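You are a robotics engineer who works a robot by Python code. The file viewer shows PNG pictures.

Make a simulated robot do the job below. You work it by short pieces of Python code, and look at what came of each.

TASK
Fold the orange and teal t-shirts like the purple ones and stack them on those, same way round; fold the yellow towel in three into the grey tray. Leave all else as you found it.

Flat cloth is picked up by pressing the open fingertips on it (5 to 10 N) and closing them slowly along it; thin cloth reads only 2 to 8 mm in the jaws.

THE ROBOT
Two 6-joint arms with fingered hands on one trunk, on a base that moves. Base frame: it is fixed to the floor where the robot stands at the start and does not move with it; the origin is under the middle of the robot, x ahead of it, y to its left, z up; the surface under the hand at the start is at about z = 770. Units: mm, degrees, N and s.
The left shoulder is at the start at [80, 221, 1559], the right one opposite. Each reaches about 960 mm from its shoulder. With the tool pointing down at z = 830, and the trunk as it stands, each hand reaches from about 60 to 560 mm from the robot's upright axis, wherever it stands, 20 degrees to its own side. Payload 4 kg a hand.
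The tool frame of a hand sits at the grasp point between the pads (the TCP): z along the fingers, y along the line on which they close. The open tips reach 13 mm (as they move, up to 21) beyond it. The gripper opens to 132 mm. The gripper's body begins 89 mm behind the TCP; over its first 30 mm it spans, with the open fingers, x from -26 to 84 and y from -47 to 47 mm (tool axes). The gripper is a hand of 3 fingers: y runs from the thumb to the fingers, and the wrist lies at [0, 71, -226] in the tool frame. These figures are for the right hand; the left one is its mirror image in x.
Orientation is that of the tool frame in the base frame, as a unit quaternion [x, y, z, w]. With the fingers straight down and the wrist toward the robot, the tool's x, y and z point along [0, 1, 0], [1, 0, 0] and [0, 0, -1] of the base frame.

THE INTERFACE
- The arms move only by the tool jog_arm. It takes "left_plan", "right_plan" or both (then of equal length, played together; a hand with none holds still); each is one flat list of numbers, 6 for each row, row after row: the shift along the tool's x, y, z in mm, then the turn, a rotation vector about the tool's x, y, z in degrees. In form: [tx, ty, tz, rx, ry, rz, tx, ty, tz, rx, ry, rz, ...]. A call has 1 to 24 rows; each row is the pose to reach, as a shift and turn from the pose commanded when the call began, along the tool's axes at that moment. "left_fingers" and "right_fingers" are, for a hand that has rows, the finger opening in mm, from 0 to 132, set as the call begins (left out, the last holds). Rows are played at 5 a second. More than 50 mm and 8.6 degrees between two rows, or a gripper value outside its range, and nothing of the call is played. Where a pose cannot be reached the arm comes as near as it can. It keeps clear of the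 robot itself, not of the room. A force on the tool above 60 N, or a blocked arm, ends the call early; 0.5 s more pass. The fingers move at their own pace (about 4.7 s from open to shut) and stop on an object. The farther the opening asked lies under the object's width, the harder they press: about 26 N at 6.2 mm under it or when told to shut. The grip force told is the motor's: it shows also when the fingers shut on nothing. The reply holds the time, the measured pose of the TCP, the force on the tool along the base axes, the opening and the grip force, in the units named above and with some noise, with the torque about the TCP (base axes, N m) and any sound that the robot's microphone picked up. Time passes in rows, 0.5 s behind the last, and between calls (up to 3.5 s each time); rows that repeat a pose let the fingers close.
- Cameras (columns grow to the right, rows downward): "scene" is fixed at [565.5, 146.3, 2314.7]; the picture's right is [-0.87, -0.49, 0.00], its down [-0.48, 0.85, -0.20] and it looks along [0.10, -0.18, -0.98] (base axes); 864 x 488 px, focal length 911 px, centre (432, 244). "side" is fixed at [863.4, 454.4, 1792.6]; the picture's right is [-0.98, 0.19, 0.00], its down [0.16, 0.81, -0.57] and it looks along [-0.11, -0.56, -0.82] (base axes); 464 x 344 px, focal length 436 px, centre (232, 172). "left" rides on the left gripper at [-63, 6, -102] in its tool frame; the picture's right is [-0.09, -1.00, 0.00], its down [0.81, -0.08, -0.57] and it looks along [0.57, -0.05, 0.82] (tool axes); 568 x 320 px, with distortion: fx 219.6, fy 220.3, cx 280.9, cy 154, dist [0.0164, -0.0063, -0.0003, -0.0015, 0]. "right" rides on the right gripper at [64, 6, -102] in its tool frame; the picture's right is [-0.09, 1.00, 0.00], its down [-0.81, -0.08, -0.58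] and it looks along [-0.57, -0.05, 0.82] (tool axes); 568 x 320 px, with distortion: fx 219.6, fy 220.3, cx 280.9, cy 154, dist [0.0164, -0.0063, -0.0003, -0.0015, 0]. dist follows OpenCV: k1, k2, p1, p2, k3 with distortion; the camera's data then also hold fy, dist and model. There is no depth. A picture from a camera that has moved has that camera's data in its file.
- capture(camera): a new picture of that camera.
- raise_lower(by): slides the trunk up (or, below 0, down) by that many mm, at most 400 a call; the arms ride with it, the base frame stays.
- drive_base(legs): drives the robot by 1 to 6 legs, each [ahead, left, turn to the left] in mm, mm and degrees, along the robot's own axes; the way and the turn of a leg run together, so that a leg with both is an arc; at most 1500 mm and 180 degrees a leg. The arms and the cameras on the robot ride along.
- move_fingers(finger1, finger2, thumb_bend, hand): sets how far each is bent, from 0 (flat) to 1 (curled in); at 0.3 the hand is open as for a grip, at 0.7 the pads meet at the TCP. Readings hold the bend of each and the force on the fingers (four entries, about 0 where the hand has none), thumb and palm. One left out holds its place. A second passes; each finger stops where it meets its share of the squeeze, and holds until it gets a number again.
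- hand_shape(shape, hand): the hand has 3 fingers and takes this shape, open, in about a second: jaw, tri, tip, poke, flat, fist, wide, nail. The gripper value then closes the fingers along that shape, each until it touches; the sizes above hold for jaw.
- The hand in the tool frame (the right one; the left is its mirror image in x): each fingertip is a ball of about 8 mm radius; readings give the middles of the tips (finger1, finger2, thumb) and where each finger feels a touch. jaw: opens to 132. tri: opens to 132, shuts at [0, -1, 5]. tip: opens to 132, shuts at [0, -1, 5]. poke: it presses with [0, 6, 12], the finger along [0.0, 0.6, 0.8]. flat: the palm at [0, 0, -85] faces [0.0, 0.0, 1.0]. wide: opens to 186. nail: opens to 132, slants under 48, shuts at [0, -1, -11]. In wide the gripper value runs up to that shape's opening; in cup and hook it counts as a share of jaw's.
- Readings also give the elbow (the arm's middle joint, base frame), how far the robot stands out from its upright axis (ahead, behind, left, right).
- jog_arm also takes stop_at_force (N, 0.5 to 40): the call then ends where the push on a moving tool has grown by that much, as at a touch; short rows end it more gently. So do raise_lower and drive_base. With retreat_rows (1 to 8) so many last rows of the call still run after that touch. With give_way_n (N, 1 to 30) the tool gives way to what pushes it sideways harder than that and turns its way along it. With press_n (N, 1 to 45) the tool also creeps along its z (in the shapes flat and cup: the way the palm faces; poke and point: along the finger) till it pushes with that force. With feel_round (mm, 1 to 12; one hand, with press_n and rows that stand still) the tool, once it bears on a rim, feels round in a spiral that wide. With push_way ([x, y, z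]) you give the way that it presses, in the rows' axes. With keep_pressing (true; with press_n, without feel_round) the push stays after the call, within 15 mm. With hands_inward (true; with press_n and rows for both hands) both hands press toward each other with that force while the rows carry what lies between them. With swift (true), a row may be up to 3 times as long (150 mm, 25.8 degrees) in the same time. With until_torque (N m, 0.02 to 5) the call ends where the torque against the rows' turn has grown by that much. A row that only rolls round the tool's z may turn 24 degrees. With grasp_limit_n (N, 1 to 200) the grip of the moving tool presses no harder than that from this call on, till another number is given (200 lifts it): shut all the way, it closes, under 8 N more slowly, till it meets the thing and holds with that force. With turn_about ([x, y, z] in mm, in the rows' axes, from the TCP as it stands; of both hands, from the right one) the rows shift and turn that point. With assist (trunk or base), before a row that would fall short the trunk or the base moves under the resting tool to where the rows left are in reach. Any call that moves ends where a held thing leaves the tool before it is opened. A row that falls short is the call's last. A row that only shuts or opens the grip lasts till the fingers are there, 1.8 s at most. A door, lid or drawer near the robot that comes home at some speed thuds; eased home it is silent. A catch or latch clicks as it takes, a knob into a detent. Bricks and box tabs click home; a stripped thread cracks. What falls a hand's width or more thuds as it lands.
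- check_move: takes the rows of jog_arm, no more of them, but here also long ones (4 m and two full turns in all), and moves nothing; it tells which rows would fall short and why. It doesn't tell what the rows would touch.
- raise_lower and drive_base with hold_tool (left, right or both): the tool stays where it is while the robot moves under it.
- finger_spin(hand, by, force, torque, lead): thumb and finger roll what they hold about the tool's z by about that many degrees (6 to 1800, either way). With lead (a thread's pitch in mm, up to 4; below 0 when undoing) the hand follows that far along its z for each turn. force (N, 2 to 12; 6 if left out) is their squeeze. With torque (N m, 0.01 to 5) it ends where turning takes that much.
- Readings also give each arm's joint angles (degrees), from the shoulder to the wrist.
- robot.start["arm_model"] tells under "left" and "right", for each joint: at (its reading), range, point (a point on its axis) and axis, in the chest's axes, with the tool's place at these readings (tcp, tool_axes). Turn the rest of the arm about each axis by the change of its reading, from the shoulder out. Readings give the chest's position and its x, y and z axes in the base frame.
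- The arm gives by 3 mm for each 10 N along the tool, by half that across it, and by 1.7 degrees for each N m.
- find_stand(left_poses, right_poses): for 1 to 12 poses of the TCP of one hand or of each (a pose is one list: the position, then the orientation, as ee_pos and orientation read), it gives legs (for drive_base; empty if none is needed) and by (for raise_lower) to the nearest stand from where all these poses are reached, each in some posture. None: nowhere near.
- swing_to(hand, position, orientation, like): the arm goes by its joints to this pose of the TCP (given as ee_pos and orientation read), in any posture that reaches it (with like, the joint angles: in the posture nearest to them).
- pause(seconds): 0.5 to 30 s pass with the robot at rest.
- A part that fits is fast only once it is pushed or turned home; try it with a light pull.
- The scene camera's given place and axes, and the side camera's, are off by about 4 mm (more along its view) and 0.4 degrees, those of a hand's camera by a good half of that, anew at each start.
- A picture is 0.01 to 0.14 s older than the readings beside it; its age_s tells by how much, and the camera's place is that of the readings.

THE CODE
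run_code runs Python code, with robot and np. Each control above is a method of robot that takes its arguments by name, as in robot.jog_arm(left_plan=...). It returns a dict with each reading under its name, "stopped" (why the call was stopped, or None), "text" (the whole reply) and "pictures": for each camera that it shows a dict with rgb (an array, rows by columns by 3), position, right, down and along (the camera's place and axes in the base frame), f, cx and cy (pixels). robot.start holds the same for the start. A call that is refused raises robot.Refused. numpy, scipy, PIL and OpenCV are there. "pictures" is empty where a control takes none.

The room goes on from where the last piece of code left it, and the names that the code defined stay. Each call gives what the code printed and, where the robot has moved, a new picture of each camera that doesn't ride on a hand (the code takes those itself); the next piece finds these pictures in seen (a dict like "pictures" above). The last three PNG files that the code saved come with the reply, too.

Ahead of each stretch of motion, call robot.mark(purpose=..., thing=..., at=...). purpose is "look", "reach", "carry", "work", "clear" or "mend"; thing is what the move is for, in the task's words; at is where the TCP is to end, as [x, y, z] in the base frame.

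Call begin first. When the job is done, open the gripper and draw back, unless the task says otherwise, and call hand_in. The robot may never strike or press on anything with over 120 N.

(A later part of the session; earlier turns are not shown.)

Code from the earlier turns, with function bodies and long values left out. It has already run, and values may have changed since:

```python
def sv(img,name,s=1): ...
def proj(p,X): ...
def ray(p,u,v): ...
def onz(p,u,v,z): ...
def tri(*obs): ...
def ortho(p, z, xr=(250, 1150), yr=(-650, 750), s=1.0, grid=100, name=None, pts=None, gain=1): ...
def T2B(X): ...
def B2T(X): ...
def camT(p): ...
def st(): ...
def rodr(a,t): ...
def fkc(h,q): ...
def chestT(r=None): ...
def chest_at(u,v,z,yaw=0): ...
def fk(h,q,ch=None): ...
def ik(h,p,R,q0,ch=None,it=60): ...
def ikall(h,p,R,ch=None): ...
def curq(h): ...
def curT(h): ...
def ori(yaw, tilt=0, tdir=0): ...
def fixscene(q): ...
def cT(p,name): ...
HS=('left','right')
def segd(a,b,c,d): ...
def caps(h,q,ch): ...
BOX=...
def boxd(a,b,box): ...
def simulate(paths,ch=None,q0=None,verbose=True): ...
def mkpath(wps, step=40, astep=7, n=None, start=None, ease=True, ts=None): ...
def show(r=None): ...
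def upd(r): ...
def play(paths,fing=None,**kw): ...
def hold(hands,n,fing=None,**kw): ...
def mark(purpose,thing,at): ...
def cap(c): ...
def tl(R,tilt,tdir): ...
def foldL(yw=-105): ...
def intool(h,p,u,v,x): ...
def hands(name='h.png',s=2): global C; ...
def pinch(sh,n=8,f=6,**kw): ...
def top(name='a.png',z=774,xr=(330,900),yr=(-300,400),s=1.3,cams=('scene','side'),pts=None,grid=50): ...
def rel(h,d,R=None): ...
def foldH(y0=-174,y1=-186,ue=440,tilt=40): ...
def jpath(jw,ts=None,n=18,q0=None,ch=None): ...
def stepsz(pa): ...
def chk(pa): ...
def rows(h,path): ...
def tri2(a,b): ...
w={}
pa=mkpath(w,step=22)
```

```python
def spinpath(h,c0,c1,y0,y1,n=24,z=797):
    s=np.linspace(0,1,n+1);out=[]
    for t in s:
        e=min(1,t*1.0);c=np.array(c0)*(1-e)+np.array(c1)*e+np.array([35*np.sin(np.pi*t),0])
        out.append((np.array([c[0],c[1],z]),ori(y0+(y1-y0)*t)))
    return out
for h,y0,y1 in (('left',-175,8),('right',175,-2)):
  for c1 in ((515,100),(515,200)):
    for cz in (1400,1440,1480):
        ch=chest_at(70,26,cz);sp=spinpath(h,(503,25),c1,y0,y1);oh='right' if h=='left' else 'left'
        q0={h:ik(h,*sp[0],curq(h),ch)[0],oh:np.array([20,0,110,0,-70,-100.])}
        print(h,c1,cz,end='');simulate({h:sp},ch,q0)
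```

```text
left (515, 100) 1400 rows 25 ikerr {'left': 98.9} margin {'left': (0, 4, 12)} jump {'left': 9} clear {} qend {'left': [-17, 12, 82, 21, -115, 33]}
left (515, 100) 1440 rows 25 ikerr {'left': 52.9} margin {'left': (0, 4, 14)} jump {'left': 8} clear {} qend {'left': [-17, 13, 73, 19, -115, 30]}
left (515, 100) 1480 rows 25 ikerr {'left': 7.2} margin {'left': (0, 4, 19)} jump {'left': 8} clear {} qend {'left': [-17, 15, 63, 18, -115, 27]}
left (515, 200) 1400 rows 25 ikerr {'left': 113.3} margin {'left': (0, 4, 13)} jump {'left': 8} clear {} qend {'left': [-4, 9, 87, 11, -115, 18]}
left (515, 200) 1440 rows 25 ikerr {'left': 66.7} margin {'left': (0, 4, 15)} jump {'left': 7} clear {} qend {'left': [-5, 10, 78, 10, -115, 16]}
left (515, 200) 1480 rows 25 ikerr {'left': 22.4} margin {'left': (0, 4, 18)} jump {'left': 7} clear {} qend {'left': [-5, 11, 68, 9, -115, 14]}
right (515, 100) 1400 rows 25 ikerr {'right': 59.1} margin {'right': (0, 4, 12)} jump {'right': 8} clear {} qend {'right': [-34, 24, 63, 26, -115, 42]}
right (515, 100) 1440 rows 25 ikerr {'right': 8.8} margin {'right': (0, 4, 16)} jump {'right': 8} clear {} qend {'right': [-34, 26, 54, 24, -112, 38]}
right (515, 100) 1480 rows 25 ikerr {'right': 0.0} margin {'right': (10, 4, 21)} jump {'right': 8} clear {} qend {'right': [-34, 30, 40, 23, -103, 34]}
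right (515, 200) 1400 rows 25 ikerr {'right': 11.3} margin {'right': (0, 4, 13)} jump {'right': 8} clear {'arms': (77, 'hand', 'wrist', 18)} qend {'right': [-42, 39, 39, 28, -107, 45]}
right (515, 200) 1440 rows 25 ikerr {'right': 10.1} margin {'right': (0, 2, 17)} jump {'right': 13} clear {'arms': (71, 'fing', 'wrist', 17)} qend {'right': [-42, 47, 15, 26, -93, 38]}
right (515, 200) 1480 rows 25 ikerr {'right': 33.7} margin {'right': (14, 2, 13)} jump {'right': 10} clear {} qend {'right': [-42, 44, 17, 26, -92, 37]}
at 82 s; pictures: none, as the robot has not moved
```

```python
def carryplan(vc,spread=12,t0=25,t1=55):
    s={};w={}
    for h,sg in (('left',1),('right',-1)):
        o=lambda t,ex=0:ori(-sg*(spread)+ex,t,-sg*spread+ex)
        s[h]=(np.array([412,vc+sg*68,790.]),o(t0))
        w[h]=[((470,vc+sg*68,900),o(t0)),((540,vc+100+sg*68,1040),o(25)),((610,465+sg*68,1050),o(25)),((590,465+sg*68,1005),o(25)),((500,465+sg*68,915),o(40)),((415,465+sg*68,822),o(t1))]
    return s,w
for vc in (100,200):
 s,w=carryplan(vc,spread=6)
 for u0,v0,hd,cz in ((70,26,0,1440),(40,26,30,1440),(0,26,35,1440),(40,26,45,1440),(40,26,45,1500),(-40,26,35,1440)):
    ch=chest_at(u0,v0,cz,hd);q0={h:ik(h,*s[h],[0,0,100,0,-90,0],ch)[0] for h in HS}
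    print(vc,(u0,v0,hd,cz),end='');simulate(mkpath(w,start=s),ch,q0)
```

```text
100 (70, 26, 0, 1440) rows 27 ikerr {'left': 230.3, 'right': 134.5} margin {'left': (0, 4, 2), 'right': (0, 2, 25)} jump {'left': 7, 'right': 30} clear {'arms': (-41, 'fore2', 'wrist', 26), ('left', 'counter'): (-11, 'fing', 26), ('right', 'counter'): (-7, 'fing', 26)} qend {'left': [67, -8, 95, 14, -83, -75], 'right': [-78, 53, 2, -17, -51, 82]}
100 (40, 26, 30, 1440) rows 27 ikerr {'left': 140.2, 'right': 182.6} margin {'left': (0, 4, 2), 'right': (0, 4, 3)} jump {'left': 8, 'right': 11} clear {'arms': (-35, 'cam', 'cam', 4), ('left', 'counter'): (-11, 'fing', 26), ('right', 'counter'): (-11, 'fing', 26)} qend {'left': [17, 4, 82, 12, -77, -54], 'right': [-54, 23, 55, -15, -76, 81]}
100 (0, 26, 35, 1440) rows 27 ikerr {'left': 865.4, 'right': 185.6} margin {'left': (0, 3, 22), 'right': (0, 4, 3)} jump {'left': 206, 'right': 11} clear {'arms': (-31, 'cam', 'cam', 16), ('left', 'counter'): (-23, 'fing', 26), ('right', 'counter'): (-11, 'fing', 26)} qend {'left': [7, 11, 77, 164, 79, 131], 'right': [-45, 21, 59, -15, -77, 77]}
100 (40, 26, 45, 1440) rows 27 ikerr {'left': 1302.0, 'right': 209.0} margin {'left': (0, 1, 23), 'right': (0, 4, 3)} jump {'left': 199, 'right': 10} clear {'arms': (-31, 'cam', 'cam', 4), ('right', 'counter'): (-11, 'fing', 26)} qend {'left': [-37, 124, 2, 57, 91, 172], 'right': [-42, 13, 70, -15, -82, 83]}
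100 (40, 26, 45, 1500) rows 27 ikerr {'left': 895.0, 'right': 118.3} margin {'left': (0, 2, 15), 'right': (0, 4, 5)} jump {'left': 187, 'right': 9} clear {'arms': (-28, 'cam', 'cam', 5), ('right', 'counter'): (-11, 'fing', 26), ('left', 'counter'): (-28, 'fing', 26)} qend {'left': [-1, 16, 60, 164, 67, 126], 'right': [-42, 17, 54, -16, -70, 87]}
100 (-40, 26, 35, 1440) rows 27 ikerr {'left': 871.2, 'right': 174.9} margin {'left': (0, 2, 14), 'right': (0, 4, 2)} jump {'left': 191, 'right': 11} clear {'arms': (-27, 'cam', 'cam', 2), ('right', 'counter'): (-11, 'fing', 26), ('left', 'counter'): (-23, 'fing', 26)} qend {'left': [4, 16, 70, 164, 76, 133], 'right': [-41, 23, 57, -14, -75, 73]}
200 (70, 26, 0, 1440) rows 24 ikerr {'left': 202.5, 'right': 82.6} margin {'left': (0, 4, 2), 'right': (0, 2, 22)} jump {'left': 8, 'right': 27} clear {'arms': (-41, 'fore2', 'wrist', 23), ('left', 'counter'): (-11, 'fing', 23), ('right', 'counter'): (-7, 'fing', 23)} qend {'left': [67, -8, 95, 14, -83, -75], 'right': [-78, 53, 2, -17, -51, 82]}
200 (40, 26, 30, 1440) rows 24 ikerr {'left': 127.3, 'right': 132.6} margin {'left': (0, 4, 2), 'right': (0, 4, 3)} jump {'left': 10, 'right': 12} clear {'arms': (-30, 'cam', 'cam', 4), ('left', 'counter'): (-11, 'fing', 23), ('right', 'counter'): (-11, 'fing', 23)} qend {'left': [17, 4, 82, 12, -77, -54], 'right': [-54, 23, 55, -15, -76, 81]}
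200 (0, 26, 35, 1440) rows 24 ikerr {'left': 833.9, 'right': 136.1} margin {'left': (0, 2, 15), 'right': (0, 4, 3)} jump {'left': 201, 'right': 12} clear {'arms': (-31, 'cam', 'cam', 13), ('left', 'counter'): (-23, 'fing', 23), ('right', 'counter'): (-11, 'fing', 23)} qend {'left': [7, 11, 77, 164, 79, 131], 'right': [-45, 21, 59, -15, -77, 77]}
200 (40, 26, 45, 1440) rows 24 ikerr {'left': 82.8, 'right': 161.2} margin {'left': (0, 4, 3), 'right': (0, 4, 3)} jump {'left': 24, 'right': 10} clear {'arms': (-30, 'cam', 'cam', 4), ('left', 'counter'): (-11, 'fing', 23), ('right', 'counter'): (-11, 'fing', 23)} qend {'left': [-2, 13, 71, 12, -74, -51], 'right': [-42, 13, 70, -15, -82, 83]}
200 (40, 26, 45, 1500) rows 24 ikerr {'left': 31.3, 'right': 90.5} margin {'left': (0, 4, 6), 'right': (0, 4, 5)} jump {'left': 25, 'right': 10} clear {'arms': (-31, 'cam', 'cam', 5), ('left', 'counter'): (-11, 'fing', 23), ('right', 'counter'): (-11, 'fing', 23)} qend {'left': [-2, 17, 55, 13, -62, -54], 'right': [-42, 17, 54, -16, -70, 87]}
200 (-40, 26, 35, 1440) rows 24 ikerr {'left': 1282.7, 'right': 126.3} margin {'left': (0, 1, 22), 'right': (0, 4, 3)} jump {'left': 193, 'right': 13} clear {'arms': (-30, 'cam', 'cam', 3), ('right', 'counter'): (-11, 'fing', 23)} qend {'left': [-20, 124, 2, 57, 70, 172], 'right': [-41, 23, 57, -14, -75, 73]}
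at 82 s; pictures: none, as the robot has not moved
```

```python
def spinpath(c0,c1,y0,y1,n=24,z=797):
    out=[]
    w_=np.ones(n);w_[0]=w_[-1]=.5;ss=np.r_[0,np.cumsum(w_)/w_.sum()]
    for t in ss:
        e=min(1,t/0.75);e=e*e*(3-2*e);c=np.array(c0)*(1-e)+np.array(c1)*e
        out.append((np.array([c[0],c[1],z]),ori(y0+(y1-y0)*t)))
    return out
for c1 in ((600,150),(620,150),(640,150),(655,150)):
    for cz in (1400,1420,1440):
        ch=chest_at(70,26,cz);sp=spinpath((503,25),c1,-190,-20)
        q0={'left':ik('left',*sp[0],curq('left'),ch)[0],'right':np.array([20,0,110,0,-70,-100.])}
        print(c1,cz,end='');simulate({'left':sp},ch,q0)
BOX['counter']=((-900,355,0),(370,930,775));BOX['redcloth']=((90,400,775),(340,800,835))
def carryplan(c,rot=-10,spread=10,t0=25,t1=45):
    s={};w={}
    for h,sg in (('left',1),('right',-1)):
        def o(t,ex=0):return ori(180-sg*spread+ex,t,-sg*spread+ex)
        def P_(u,v,z,ex):a=np.radians(ex);return (u-sg*68*np.sin(a),v+sg*68*np.cos(a),z)
        s[h]=(np.array(P_(c[0],c[1],790,rot)),o(t0,rot))
        w[h]=[(P_(c[0]+50,c[1],900,rot),o(t0,rot)),(P_(600,c[1]+60,1040,rot),o(20,rot)),(P_(610,465,1050,0),o(20)),(P_(590,465,1005,0),o(22)),(P_(500,465,915,0),o(35)),(P_(415,465,822,0),o(t1))]
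    return s,w
s,w=carryplan((535,170))
for u0,v0,hd,cz in ((60,20,30,1400),(60,20,45,1400),(20,20,45,1400),(60,20,55,1400),(20,20,35,1400),(60,20,45,1420)):
    ch=chest_at(u0,v0,cz,hd);q0={'left':ik('left',*s['left'],[-30,0,100,20,-50,140],ch)[0],'right':ik('right',*s['right'],[0,0,100,-40,-50,-120],ch)[0]}
    print((u0,v0,hd,cz),{h:q0[h].round().tolist() for h in HS});simulate(mkpath(w,start=s),ch,q0)
```

```text
(600, 150) 1400 rows 25 ikerr {'left': 67.7} margin {'left': (0, 4, 17)} jump {'left': 8} clear {} qend {'left': [-13, 25, 62, -6, -115, -9]}
(600, 150) 1420 rows 25 ikerr {'left': 44.0} margin {'left': (0, 4, 19)} jump {'left': 8} clear {} qend {'left': [-13, 26, 57, -5, -115, -8]}
(600, 150) 1440 rows 25 ikerr {'left': 19.7} margin {'left': (0, 4, 20)} jump {'left': 9} clear {} qend {'left': [-13, 27, 51, -5, -115, -8]}
(620, 150) 1400 rows 25 ikerr {'left': 52.0} margin {'left': (0, 4, 18)} jump {'left': 8} clear {} qend {'left': [-13, 29, 55, -6, -115, -9]}
(620, 150) 1420 rows 25 ikerr {'left': 27.4} margin {'left': (0, 4, 20)} jump {'left': 8} clear {} qend {'left': [-13, 31, 50, -5, -115, -8]}
(620, 150) 1440 rows 25 ikerr {'left': 1.2} margin {'left': (0, 4, 23)} jump {'left': 9} clear {} qend {'left': [-13, 32, 43, -5, -115, -8]}
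(640, 150) 1400 rows 25 ikerr {'left': 32.9} margin {'left': (0, 4, 19)} jump {'left': 8} clear {} qend {'left': [-12, 34, 47, -6, -115, -9]}
(640, 150) 1420 rows 25 ikerr {'left': 5.9} margin {'left': (0, 4, 22)} jump {'left': 8} clear {} qend {'left': [-12, 36, 40, -6, -115, -8]}
(640, 150) 1440 rows 25 ikerr {'left': 0.3} margin {'left': (5, 4, 22)} jump {'left': 9} clear {} qend {'left': [-12, 39, 31, -5, -110, -8]}
(655, 150) 1400 rows 25 ikerr {'left': 14.8} margin {'left': (0, 4, 20)} jump {'left': 8} clear {('left', 'shelf'): (58, 'wrist', 24)} qend {'left': [-12, 38, 40, -6, -115, -9]}
(655, 150) 1420 rows 25 ikerr {'left': 0.3} margin {'left': (3, 4, 23)} jump {'left': 8} clear {('left', 'shelf'): (58, 'wrist', 22)} qend {'left': [-12, 41, 31, -6, -112, -8]}
(655, 150) 1440 rows 25 ikerr {'left': 1.4} margin {'left': (7, 2, 24)} jump {'left': 9} clear {('left', 'shelf'): (58, 'wrist', 24)} qend {'left': [-12, 50, 9, -5, -99, -7]}
(60, 20, 30, 1400) {'left': [-24.0, 1.0, 85.0, 48.0, -33.0, 125.0], 'right': [-32.0, -16.0, 102.0, -64.0, -62.0, -98.0]}
 rows 25 ikerr {'left': 0.2, 'right': 0.2} margin {'left': (19, 5, 6), 'right': (21, 2, 6)} jump {'left': 8, 'right': 8} clear {'arms': (12, 'fore2', 'wrist', 24), ('left', 'redcloth'): (14, 'fing', 24), ('left', 'counter'): (40, 'fing', 24), ('right', 'redcloth'): (16, 'fing', 24), ('right', 'counter'): (40, 'fing', 24)} qend {'left': [29, 1, 79, 88, -68, 82], 'right': [-63, 23, 50, -87, -82, -73]}
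(60, 20, 45, 1400) {'left': [-37.0, 11.0, 73.0, 52.0, -33.0, 120.0], 'right': [-18.0, -25.0, 108.0, -65.0, -63.0, -95.0]}
 rows 25 ikerr {'left': 0.1, 'right': 0.2} margin {'left': (22, 5, 7), 'right': (11, 2, 7)} jump {'left': 8, 'right': 7} clear {'arms': (30, 'fore2', 'wrist', 24), ('left', 'redcloth'): (14, 'fing', 24), ('left', 'counter'): (40, 'fing', 24), ('right', 'redcloth'): (16, 'fing', 24), ('right', 'counter'): (40, 'fing', 24)} qend {'left': [8, 9, 70, 90, -63, 80], 'right': [-53, 13, 64, -85, -87, -77]}
(20, 20, 45, 1400) {'left': [-38.0, 18.0, 63.0, 55.0, -30.0, 117.0], 'right': [-9.0, -22.0, 106.0, -64.0, -55.0, -101.0]}
 rows 25 ikerr {'left': 0.2, 'right': 0.2} margin {'left': (24, 5, 7), 'right': (15, 2, 6)} jump {'left': 8, 'right': 8} clear {'arms': (41, 'fore2', 'wrist', 24), ('left', 'redcloth'): (14, 'fing', 24), ('left', 'counter'): (40, 'fing', 24), ('right', 'redcloth'): (16, 'fing', 24), ('right', 'counter'): (40, 'fing', 24)} qend {'left': [4, 13, 64, 92, -59, 78], 'right': [-48, 12, 65, -87, -82, -78]}
(60, 20, 55, 1400) {'left': [-45.0, 18.0, 63.0, 57.0, -33.0, 114.0], 'right': [-7.0, -31.0, 111.0, -67.0, -60.0, -93.0]}
 rows 25 ikerr {'left': 0.1, 'right': 0.2} margin {'left': (26, 5, 7), 'right': (6, 2, 6)} jump {'left': 8, 'right': 8} clear {'arms': (37, 'fore2', 'wrist', 24), ('left', 'redcloth'): (14, 'fing', 24), ('left', 'counter'): (40, 'fing', 24), ('right', 'redcloth'): (16, 'fing', 24), ('right', 'counter'): (40, 'fing', 24)} qend {'left': [-3, 16, 60, 92, -61, 77], 'right': [-46, 7, 72, -85, -90, -79]}
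(20, 20, 35, 1400) {'left': [-29.0, 11.0, 73.0, 50.0, -31.0, 122.0], 'right': [-20.0, -16.0, 102.0, -63.0, -56.0, -102.0]}
 rows 25 ikerr {'left': 0.2, 'right': 0.2} margin {'left': (21, 5, 6), 'right': (22, 2, 6)} jump {'left': 8, 'right': 8} clear {'arms': (33, 'fore2', 'wrist', 24), ('left', 'redcloth'): (14, 'fing', 24), ('left', 'counter'): (40, 'fing', 24), ('right', 'redcloth'): (16, 'fing', 24), ('right', 'counter'): (40, 'fing', 24)} qend {'left': [17, 7, 72, 90, -62, 80], 'right': [-55, 19, 55, -88, -79, -75]}
(60, 20, 45, 1420) {'left': [-37.0, 12.0, 68.0, 57.0, -30.0, 114.0], 'right': [-18.0, -25.0, 104.0, -67.0, -61.0, -92.0]}
 rows 25 ikerr {'left': 0.1, 'right': 0.2} margin {'left': (24, 5, 7), 'right': (13, 2, 7)} jump {'left': 8, 'right': 8} clear {'arms': (31, 'fore2', 'wrist', 24), ('left', 'redcloth'): (14, 'fing', 24), ('left', 'counter'): (40, 'fing', 24), ('right', 'redcloth'): (16, 'fing', 24), ('right', 'counter'): (40, 'fing', 24)} qend {'left': [8, 10, 65, 92, -63, 75], 'right': [-53, 15, 58, -86, -86, -73]}
at 82 s; pictures: none, as the robot has not moved
```

```python
mark('clear','orange t-shirt',(362,96,933))
r=upd(robot.raise_lower(by=131));show();hands();top(s=1.6,xr=(330,750),yr=(-200,250),z=785)
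pa=mkpath({'left':[((470,60,880),ori(-184)),((507,25,818),ori(-188))],'right':[((420,-130,925),ori(175,10,0)),((450,-200,915),ori(170,15,0))]})
simulate(pa);chk(pa)
```

```text
left T [362.   96.6 932.4] z [-0.   -0.07 -1.  ] yaw -180 F [-0.2 -0.8 -0.2] gap 88.4 grip 0.0 ff [0.0, 0.0, 0.0, 0.0, 0.0, 0.1] tips [[-11.9, 51.5, 4.8], [11.7, 51.7, 5.7], [0.3, -53.0, 4.1]] q [-43, -28, 136, -25, -76, -136]
right T [362.  -38.3 932.1] z [-0.    0.07 -1.  ] yaw -180 F [-0.3 -0.3 -0.1] gap 87.2 grip 0.0 ff [0.1, 0.0, 0.0, 0.0, 0.1, 0.0] tips [[12.0, 52.1, 5.1], [-11.8, 51.8, 4.3], [-0.2, -52.4, 3.8]] q [-44, -27, 135, -25, -76, -135]
t 84.1 chest [  68.   26. 1439.] head -0.10000000000000142 stopped None
 rows 7 ikerr {'left': 0.0, 'right': 0.0} margin {'left': (14, 2, 0), 'right': (10, 5, 6)} jump {'left': 7, 'right': 9} clear {'arms': (48, 'wrist', 'wrist', 0)} qend {'left': [-36, -3, 96, -21, -58, -147], 'right': [-3, -31, 130, -12, -45, -162]}
every row is in reach
at 84 s; pictures: scene, side, h.png, a.png
```

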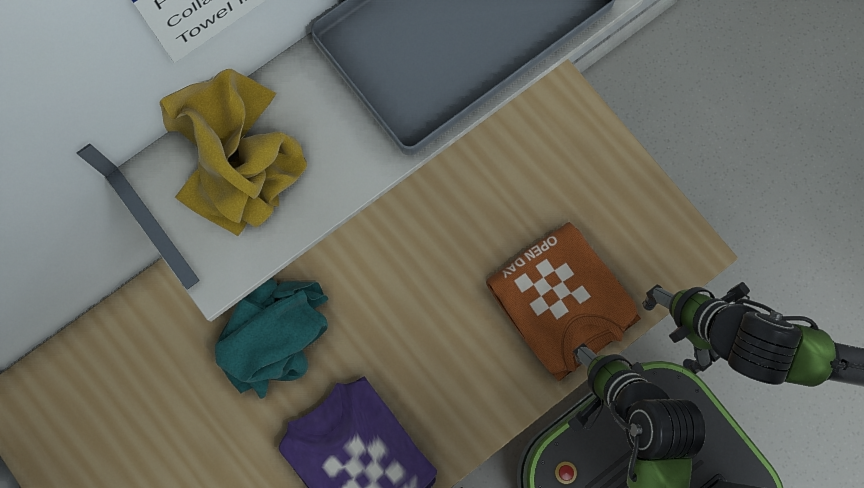

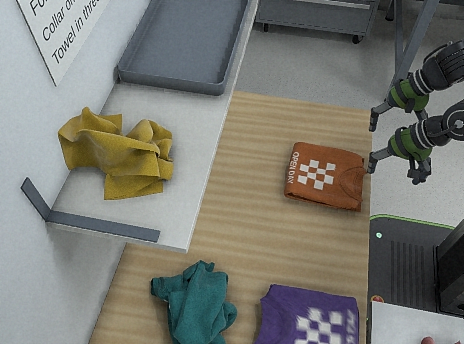

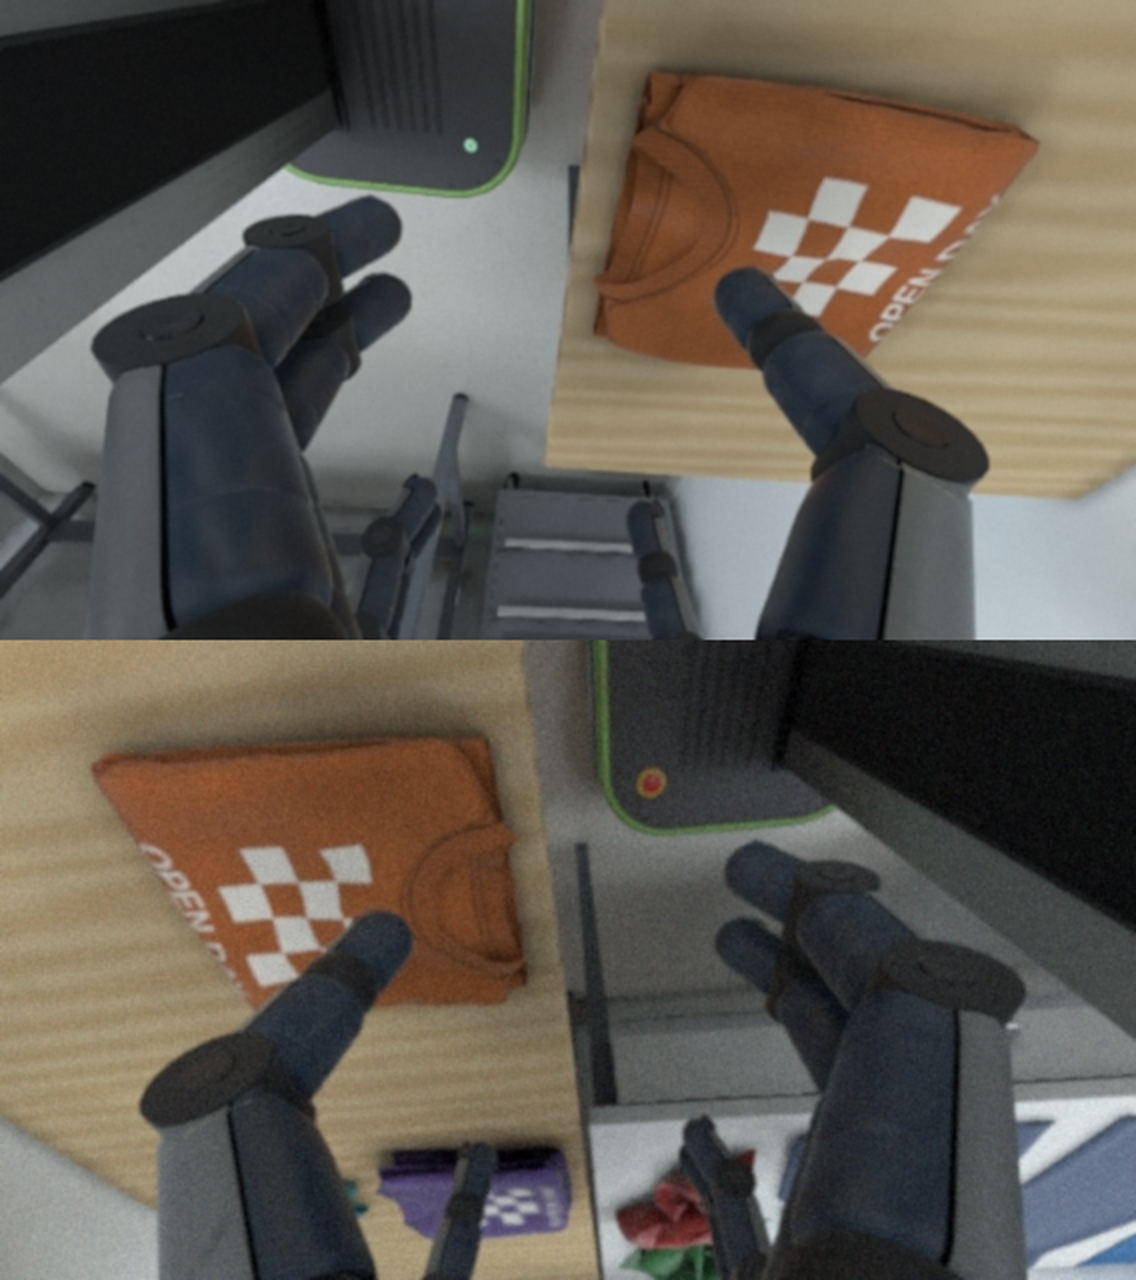

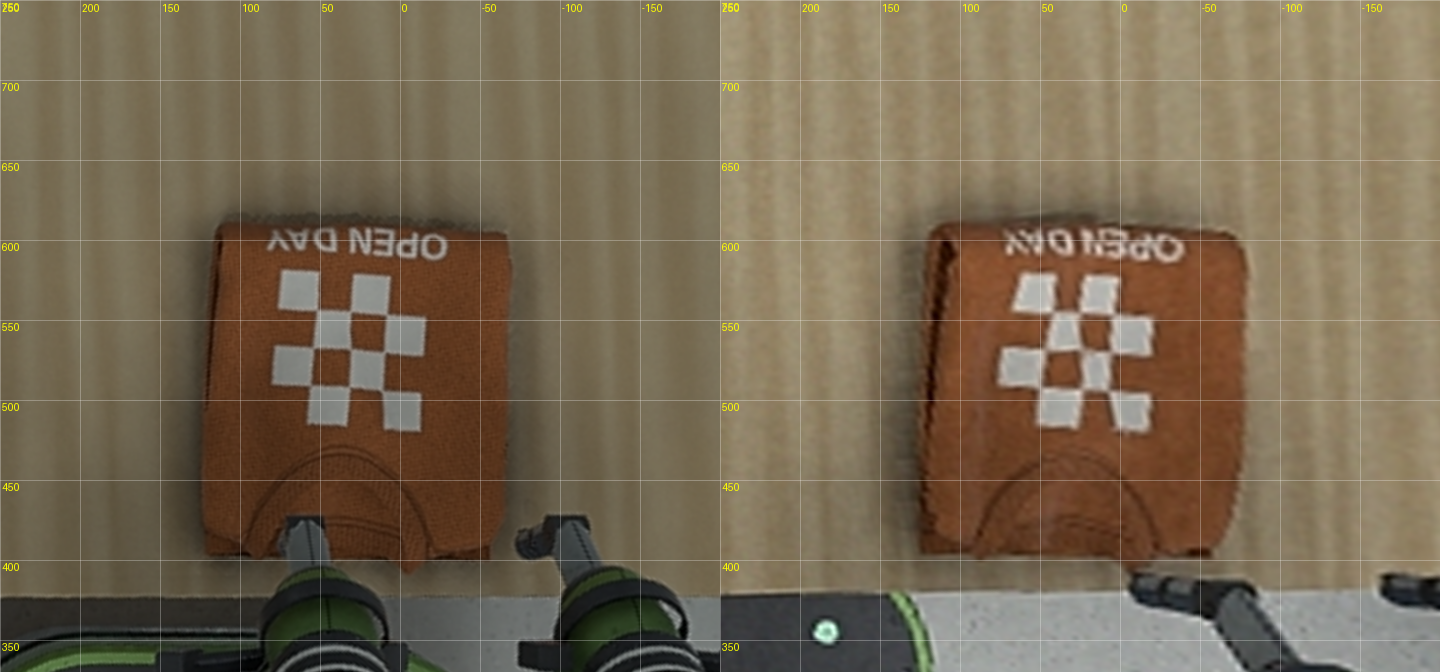

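```python
mark('reach','orange t-shirt',(507,28,795))
pa=mkpath({'left':[((470,60,880),ori(-184)),((507,28,806),ori(-188))],'right':[((420,-130,925),ori(175,10,0)),((450,-200,915),ori(170,15,0))]})
r=play(pa,fing={'left':100,'right':34});r=hold(['left'],6,press_n=5);show();hands()
```

```text
left T [507.3  26.3 796.6] z [ 0. -0. -1.] yaw 172 F [0.  0.  0.4] gap 101.5 grip 0.1 ff [0.1, 0.0, 0.1, 0.0, 0.0, 0.1] tips [[-11.5, 58.2, 5.9], [11.7, 58.2, 6.4], [0.3, -58.9, 4.1]] q [-36, -4, 93, -22, -55, -145]
right T [ 450.  -201.3  916. ] z [ 0.26 -0.   -0.97] yaw 169 F [ 0.3  0.7 -1.1] gap 33.3 grip 0.0 ff [0.0, 0.0, 0.0, 0.0, 0.1, 0.0] tips [[11.9, 24.2, 5.6], [-12.1, 25.2, 5.0], [-0.4, -25.9, 4.2]] q [-3, -32, 131, -13, -45, -162]
t 87.9 chest [  69.   25. 1439.] head -0.10000000000000142 stopped None
at 88 s; pictures: scene, side, h.png
```

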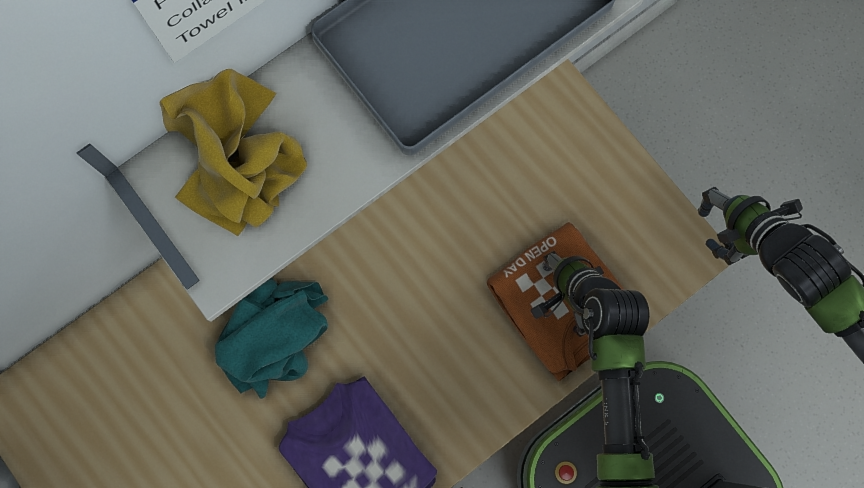

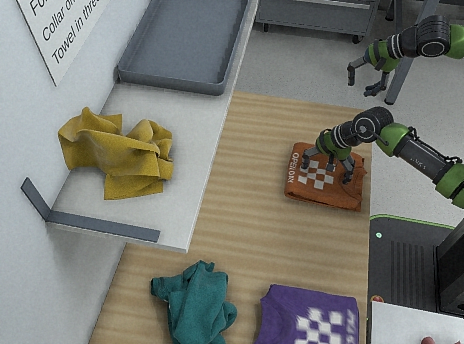

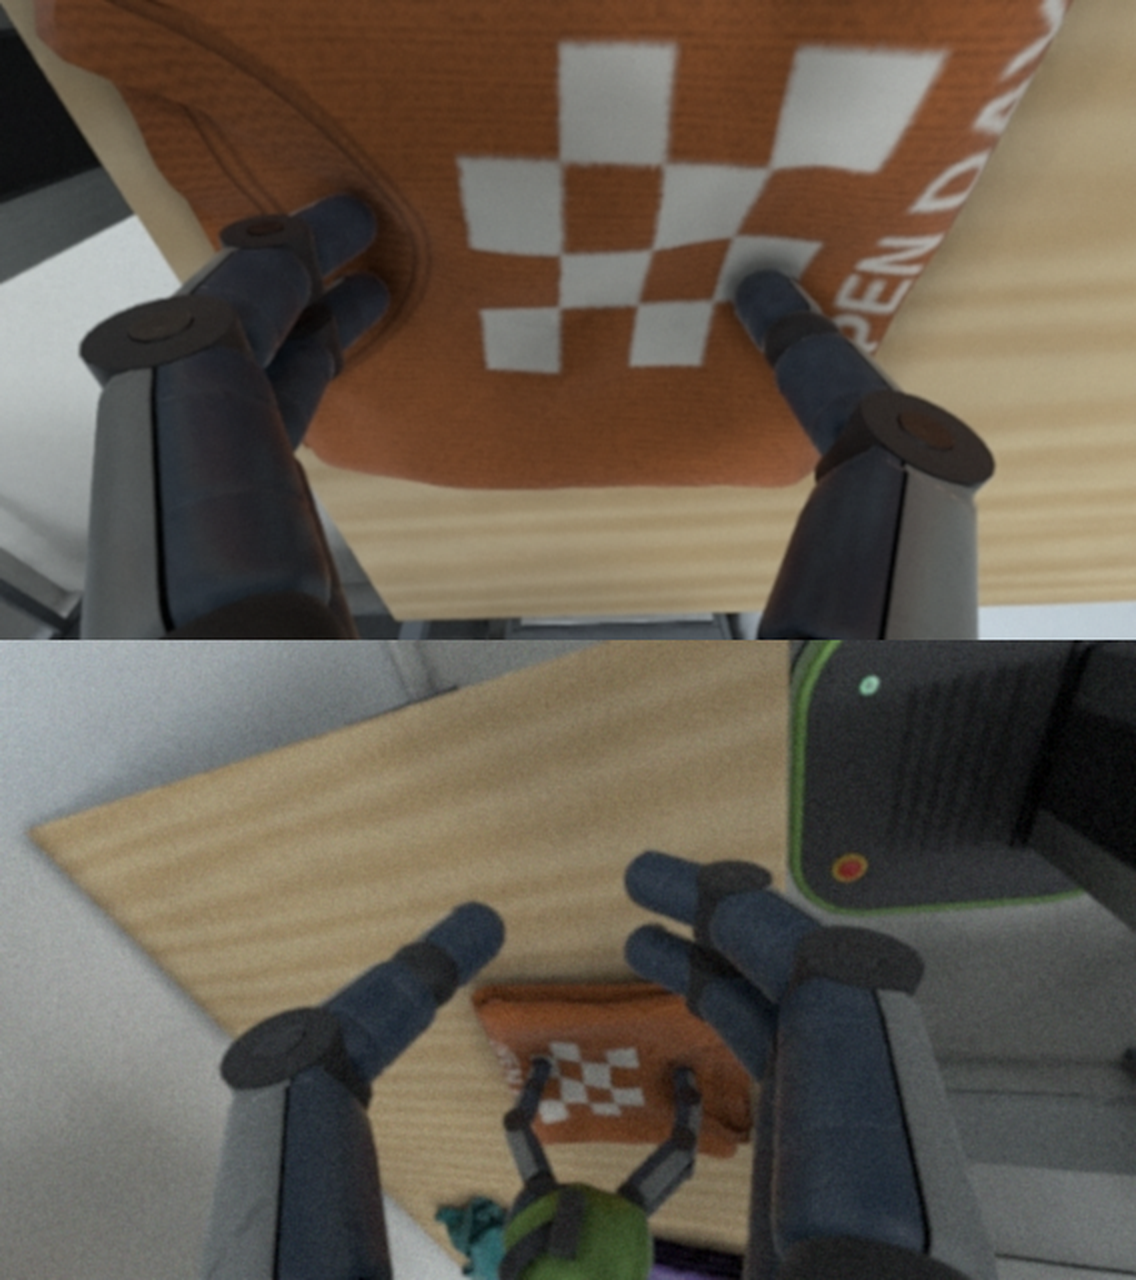

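```python
m0=np.array(st()['left_moment'])
r=hold(['left'],6,press_n=5);show();print(B2T(np.array(r['left_moment'])-m0))
```

```text
left T [507.2  26.2 790.2] z [ 0. -0. -1.] yaw 172 F [-0.   0.3  2. ] gap 98.3 grip 0.1 ff [0.1, 0.0, 0.0, 0.1, 0.0, 0.0] tips [[-12.0, 58.3, 4.7], [11.7, 58.2, 6.4], [0.3, -58.9, 4.1]] q [-36, -4, 92, -22, -54, -144]
right T [ 449.9 -201.2  916.1] z [ 0.26 -0.   -0.97] yaw 169 F [ 0.2  0.3 -1. ] gap 33.3 grip 0.1 ff [0.0, 0.1, 0.1, 0.0, 0.0, 0.1] tips [[11.9, 24.2, 5.6], [-12.1, 25.2, 5.0], [-0.4, -25.9, 4.2]] q [-3, -32, 131, -13, -45, -162]
t 89.7 chest [  69.   25. 1439.] head -0.10000000000000142 stopped None
[0.0184101  0.00781462 0.02      ]
at 90 s; pictures: scene, side
```

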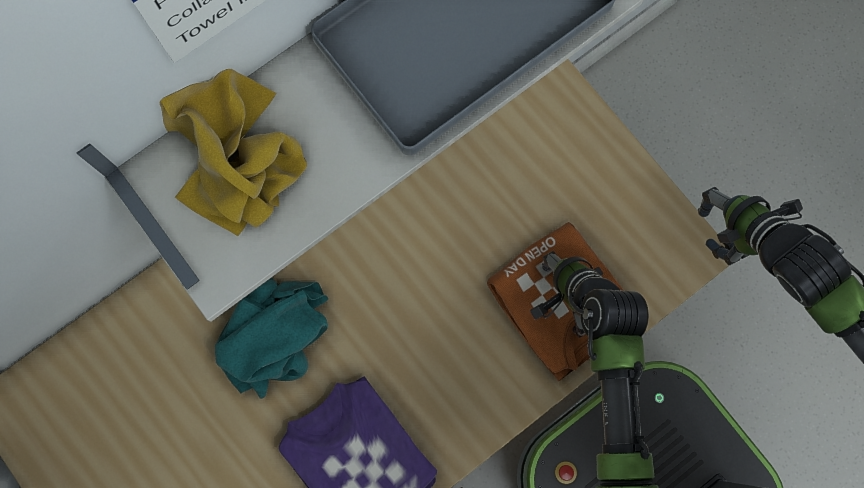

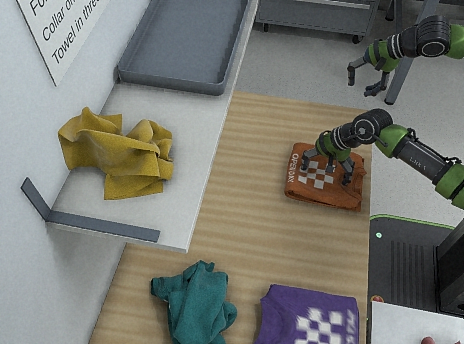

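```python
mark('work','orange t-shirt',(635,150,789))
z=curT('left')[0][2]
sp=spinpath((507,26),(635,150),-188,-16,n=26,z=z)
simulate({'left':sp})
pa={'left':[curT('left')]*2+sp[1:11]}
if chk(pa):
    r=play(pa,press_n=5);show();hands();top(s=1.4,xr=(330,800),yr=(-200,350),z=785)
```

```text
rows 27 ikerr {'left': 0.2} margin {'left': (5, 4, 25)} jump {'left': 8} clear {} qend {'left': [-11, 38, 31, -3, -110, -4]}
every row is in reach
left T [572.4  88.1 788.5] z [-0.  0. -1.] yaw -123 F [-1.2 -1.8  5.4] gap 100.0 grip 0.0 ff [0.0, 0.1, 0.0, 0.0, 0.0, 0.1] tips [[-11.8, 59.3, 4.9], [11.6, 58.1, 5.7], [0.3, -58.9, 4.1]] q [-29, 10, 76, -40, -85, -90]
right T [ 449.9 -201.6  916. ] z [ 0.26 -0.   -0.97] yaw 169 F [-0.1  0.6 -0.9] gap 33.3 grip 0.1 ff [0.0, 0.0, 0.0, 0.0, 0.0, 0.0] tips [[11.9, 24.2, 5.6], [-12.1, 25.2, 5.0], [-0.4, -25.9, 4.2]] q [-3, -32, 131, -13, -45, -162]
t 92.7 chest [  69.   25. 1439.] head -0.10000000000000142 stopped None
at 93 s; pictures: scene, side, h.png, a.png
```

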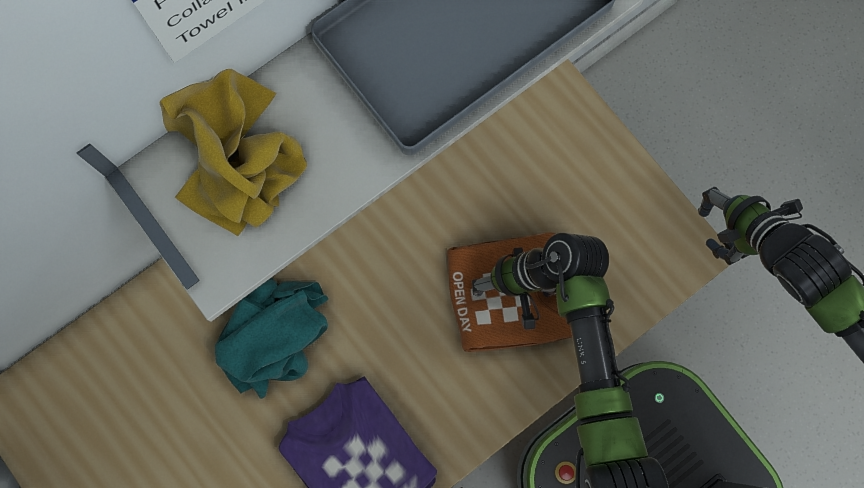

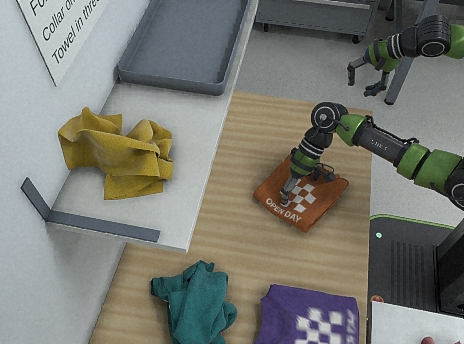

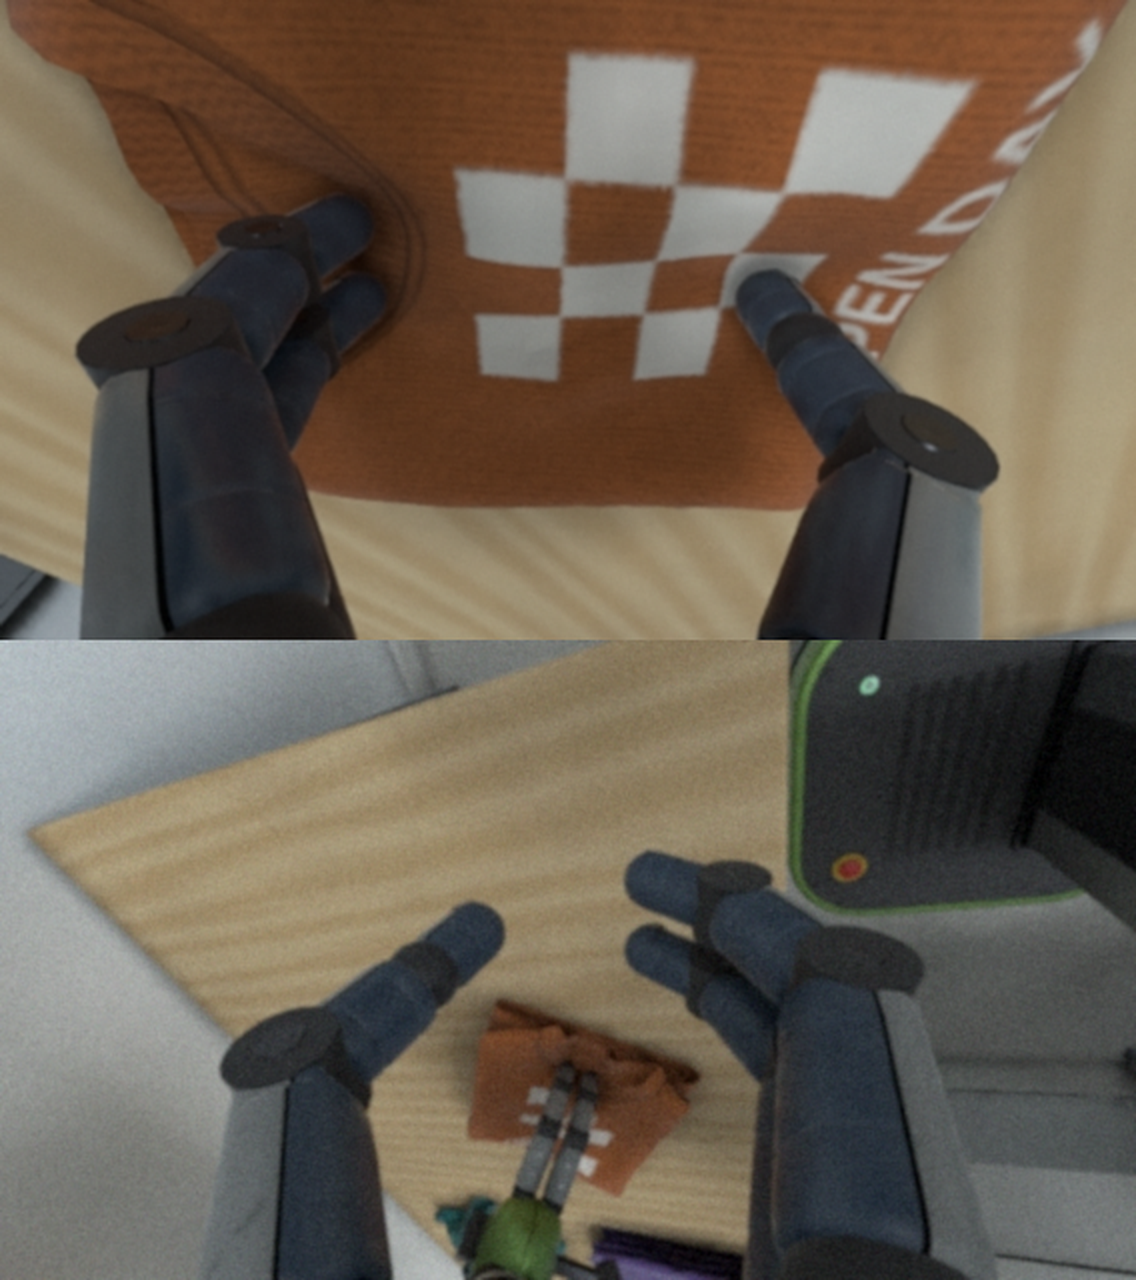

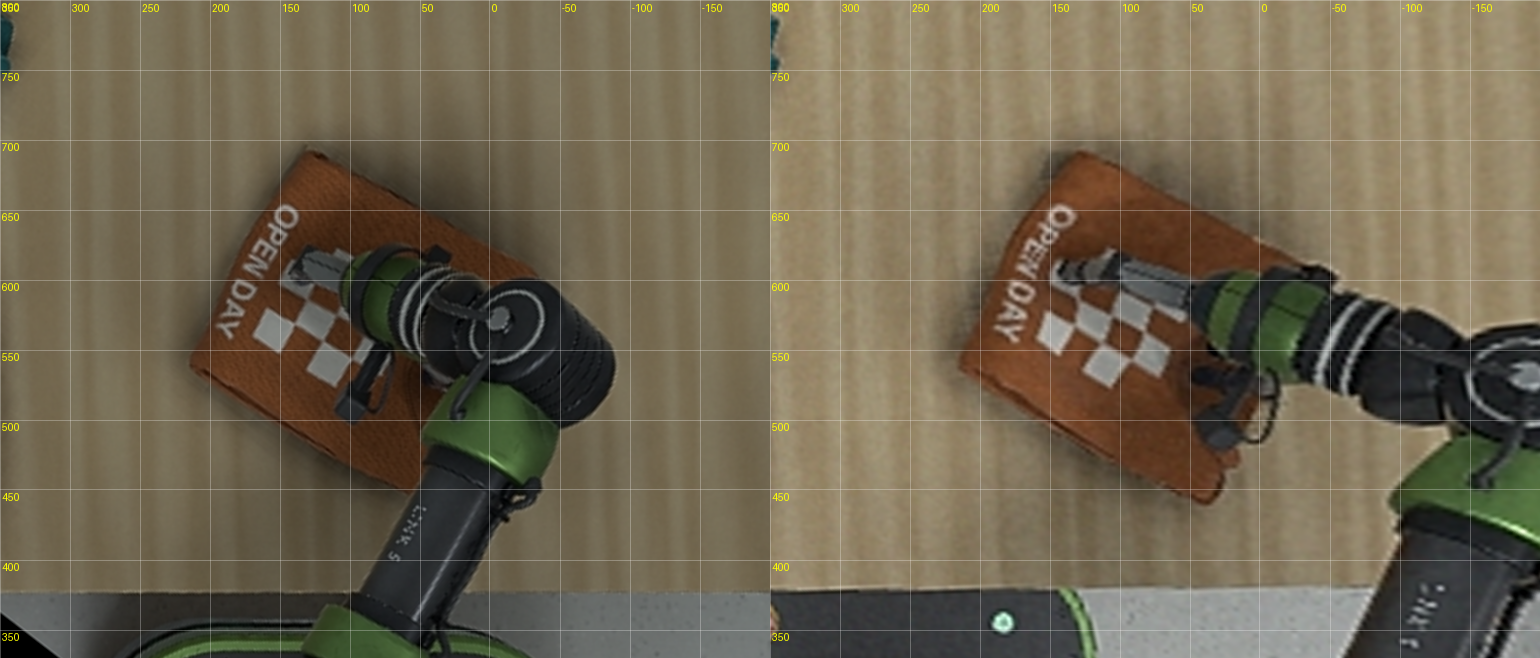

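```python
z=curT('left')[0][2]
pa={'left':[(np.array([p[0],p[1],z]),R) for p,R in sp[11:]]}
if chk(pa):
    r=play(pa,press_n=5);show();hands();top(s=1.4,xr=(330,800),yr=(-200,350),z=785)
```

```text
every row is in reach
left T [635.9 151.7 789.2] z [ 0. -0. -1.] yaw -16 F [-0.2  0.2  4.8] gap 80.1 grip 0.4 ff [0.0, 0.0, 0.0, 0.0, 0.0, 0.0] tips [[-12.2, 48.0, 5.7], [11.9, 46.9, 4.9], [-0.1, -47.8, 4.2]] q [-11, 36, 35, -3, -111, -5]
right T [ 449.9 -201.2  916.2] z [ 0.26 -0.   -0.97] yaw 169 F [ 0.   0.4 -0.9] gap 33.3 grip 0.1 ff [0.0, 0.0, 0.1, 0.1, 0.0, 0.1] tips [[11.9, 24.2, 5.6], [-12.1, 25.2, 5.0], [-0.4, -25.9, 4.2]] q [-3, -32, 131, -13, -45, -162]
t 96.5 chest [  70.   25. 1439.] head -0.10000000000000142 stopped None
at 97 s; pictures: scene, side, h.png, a.png
```

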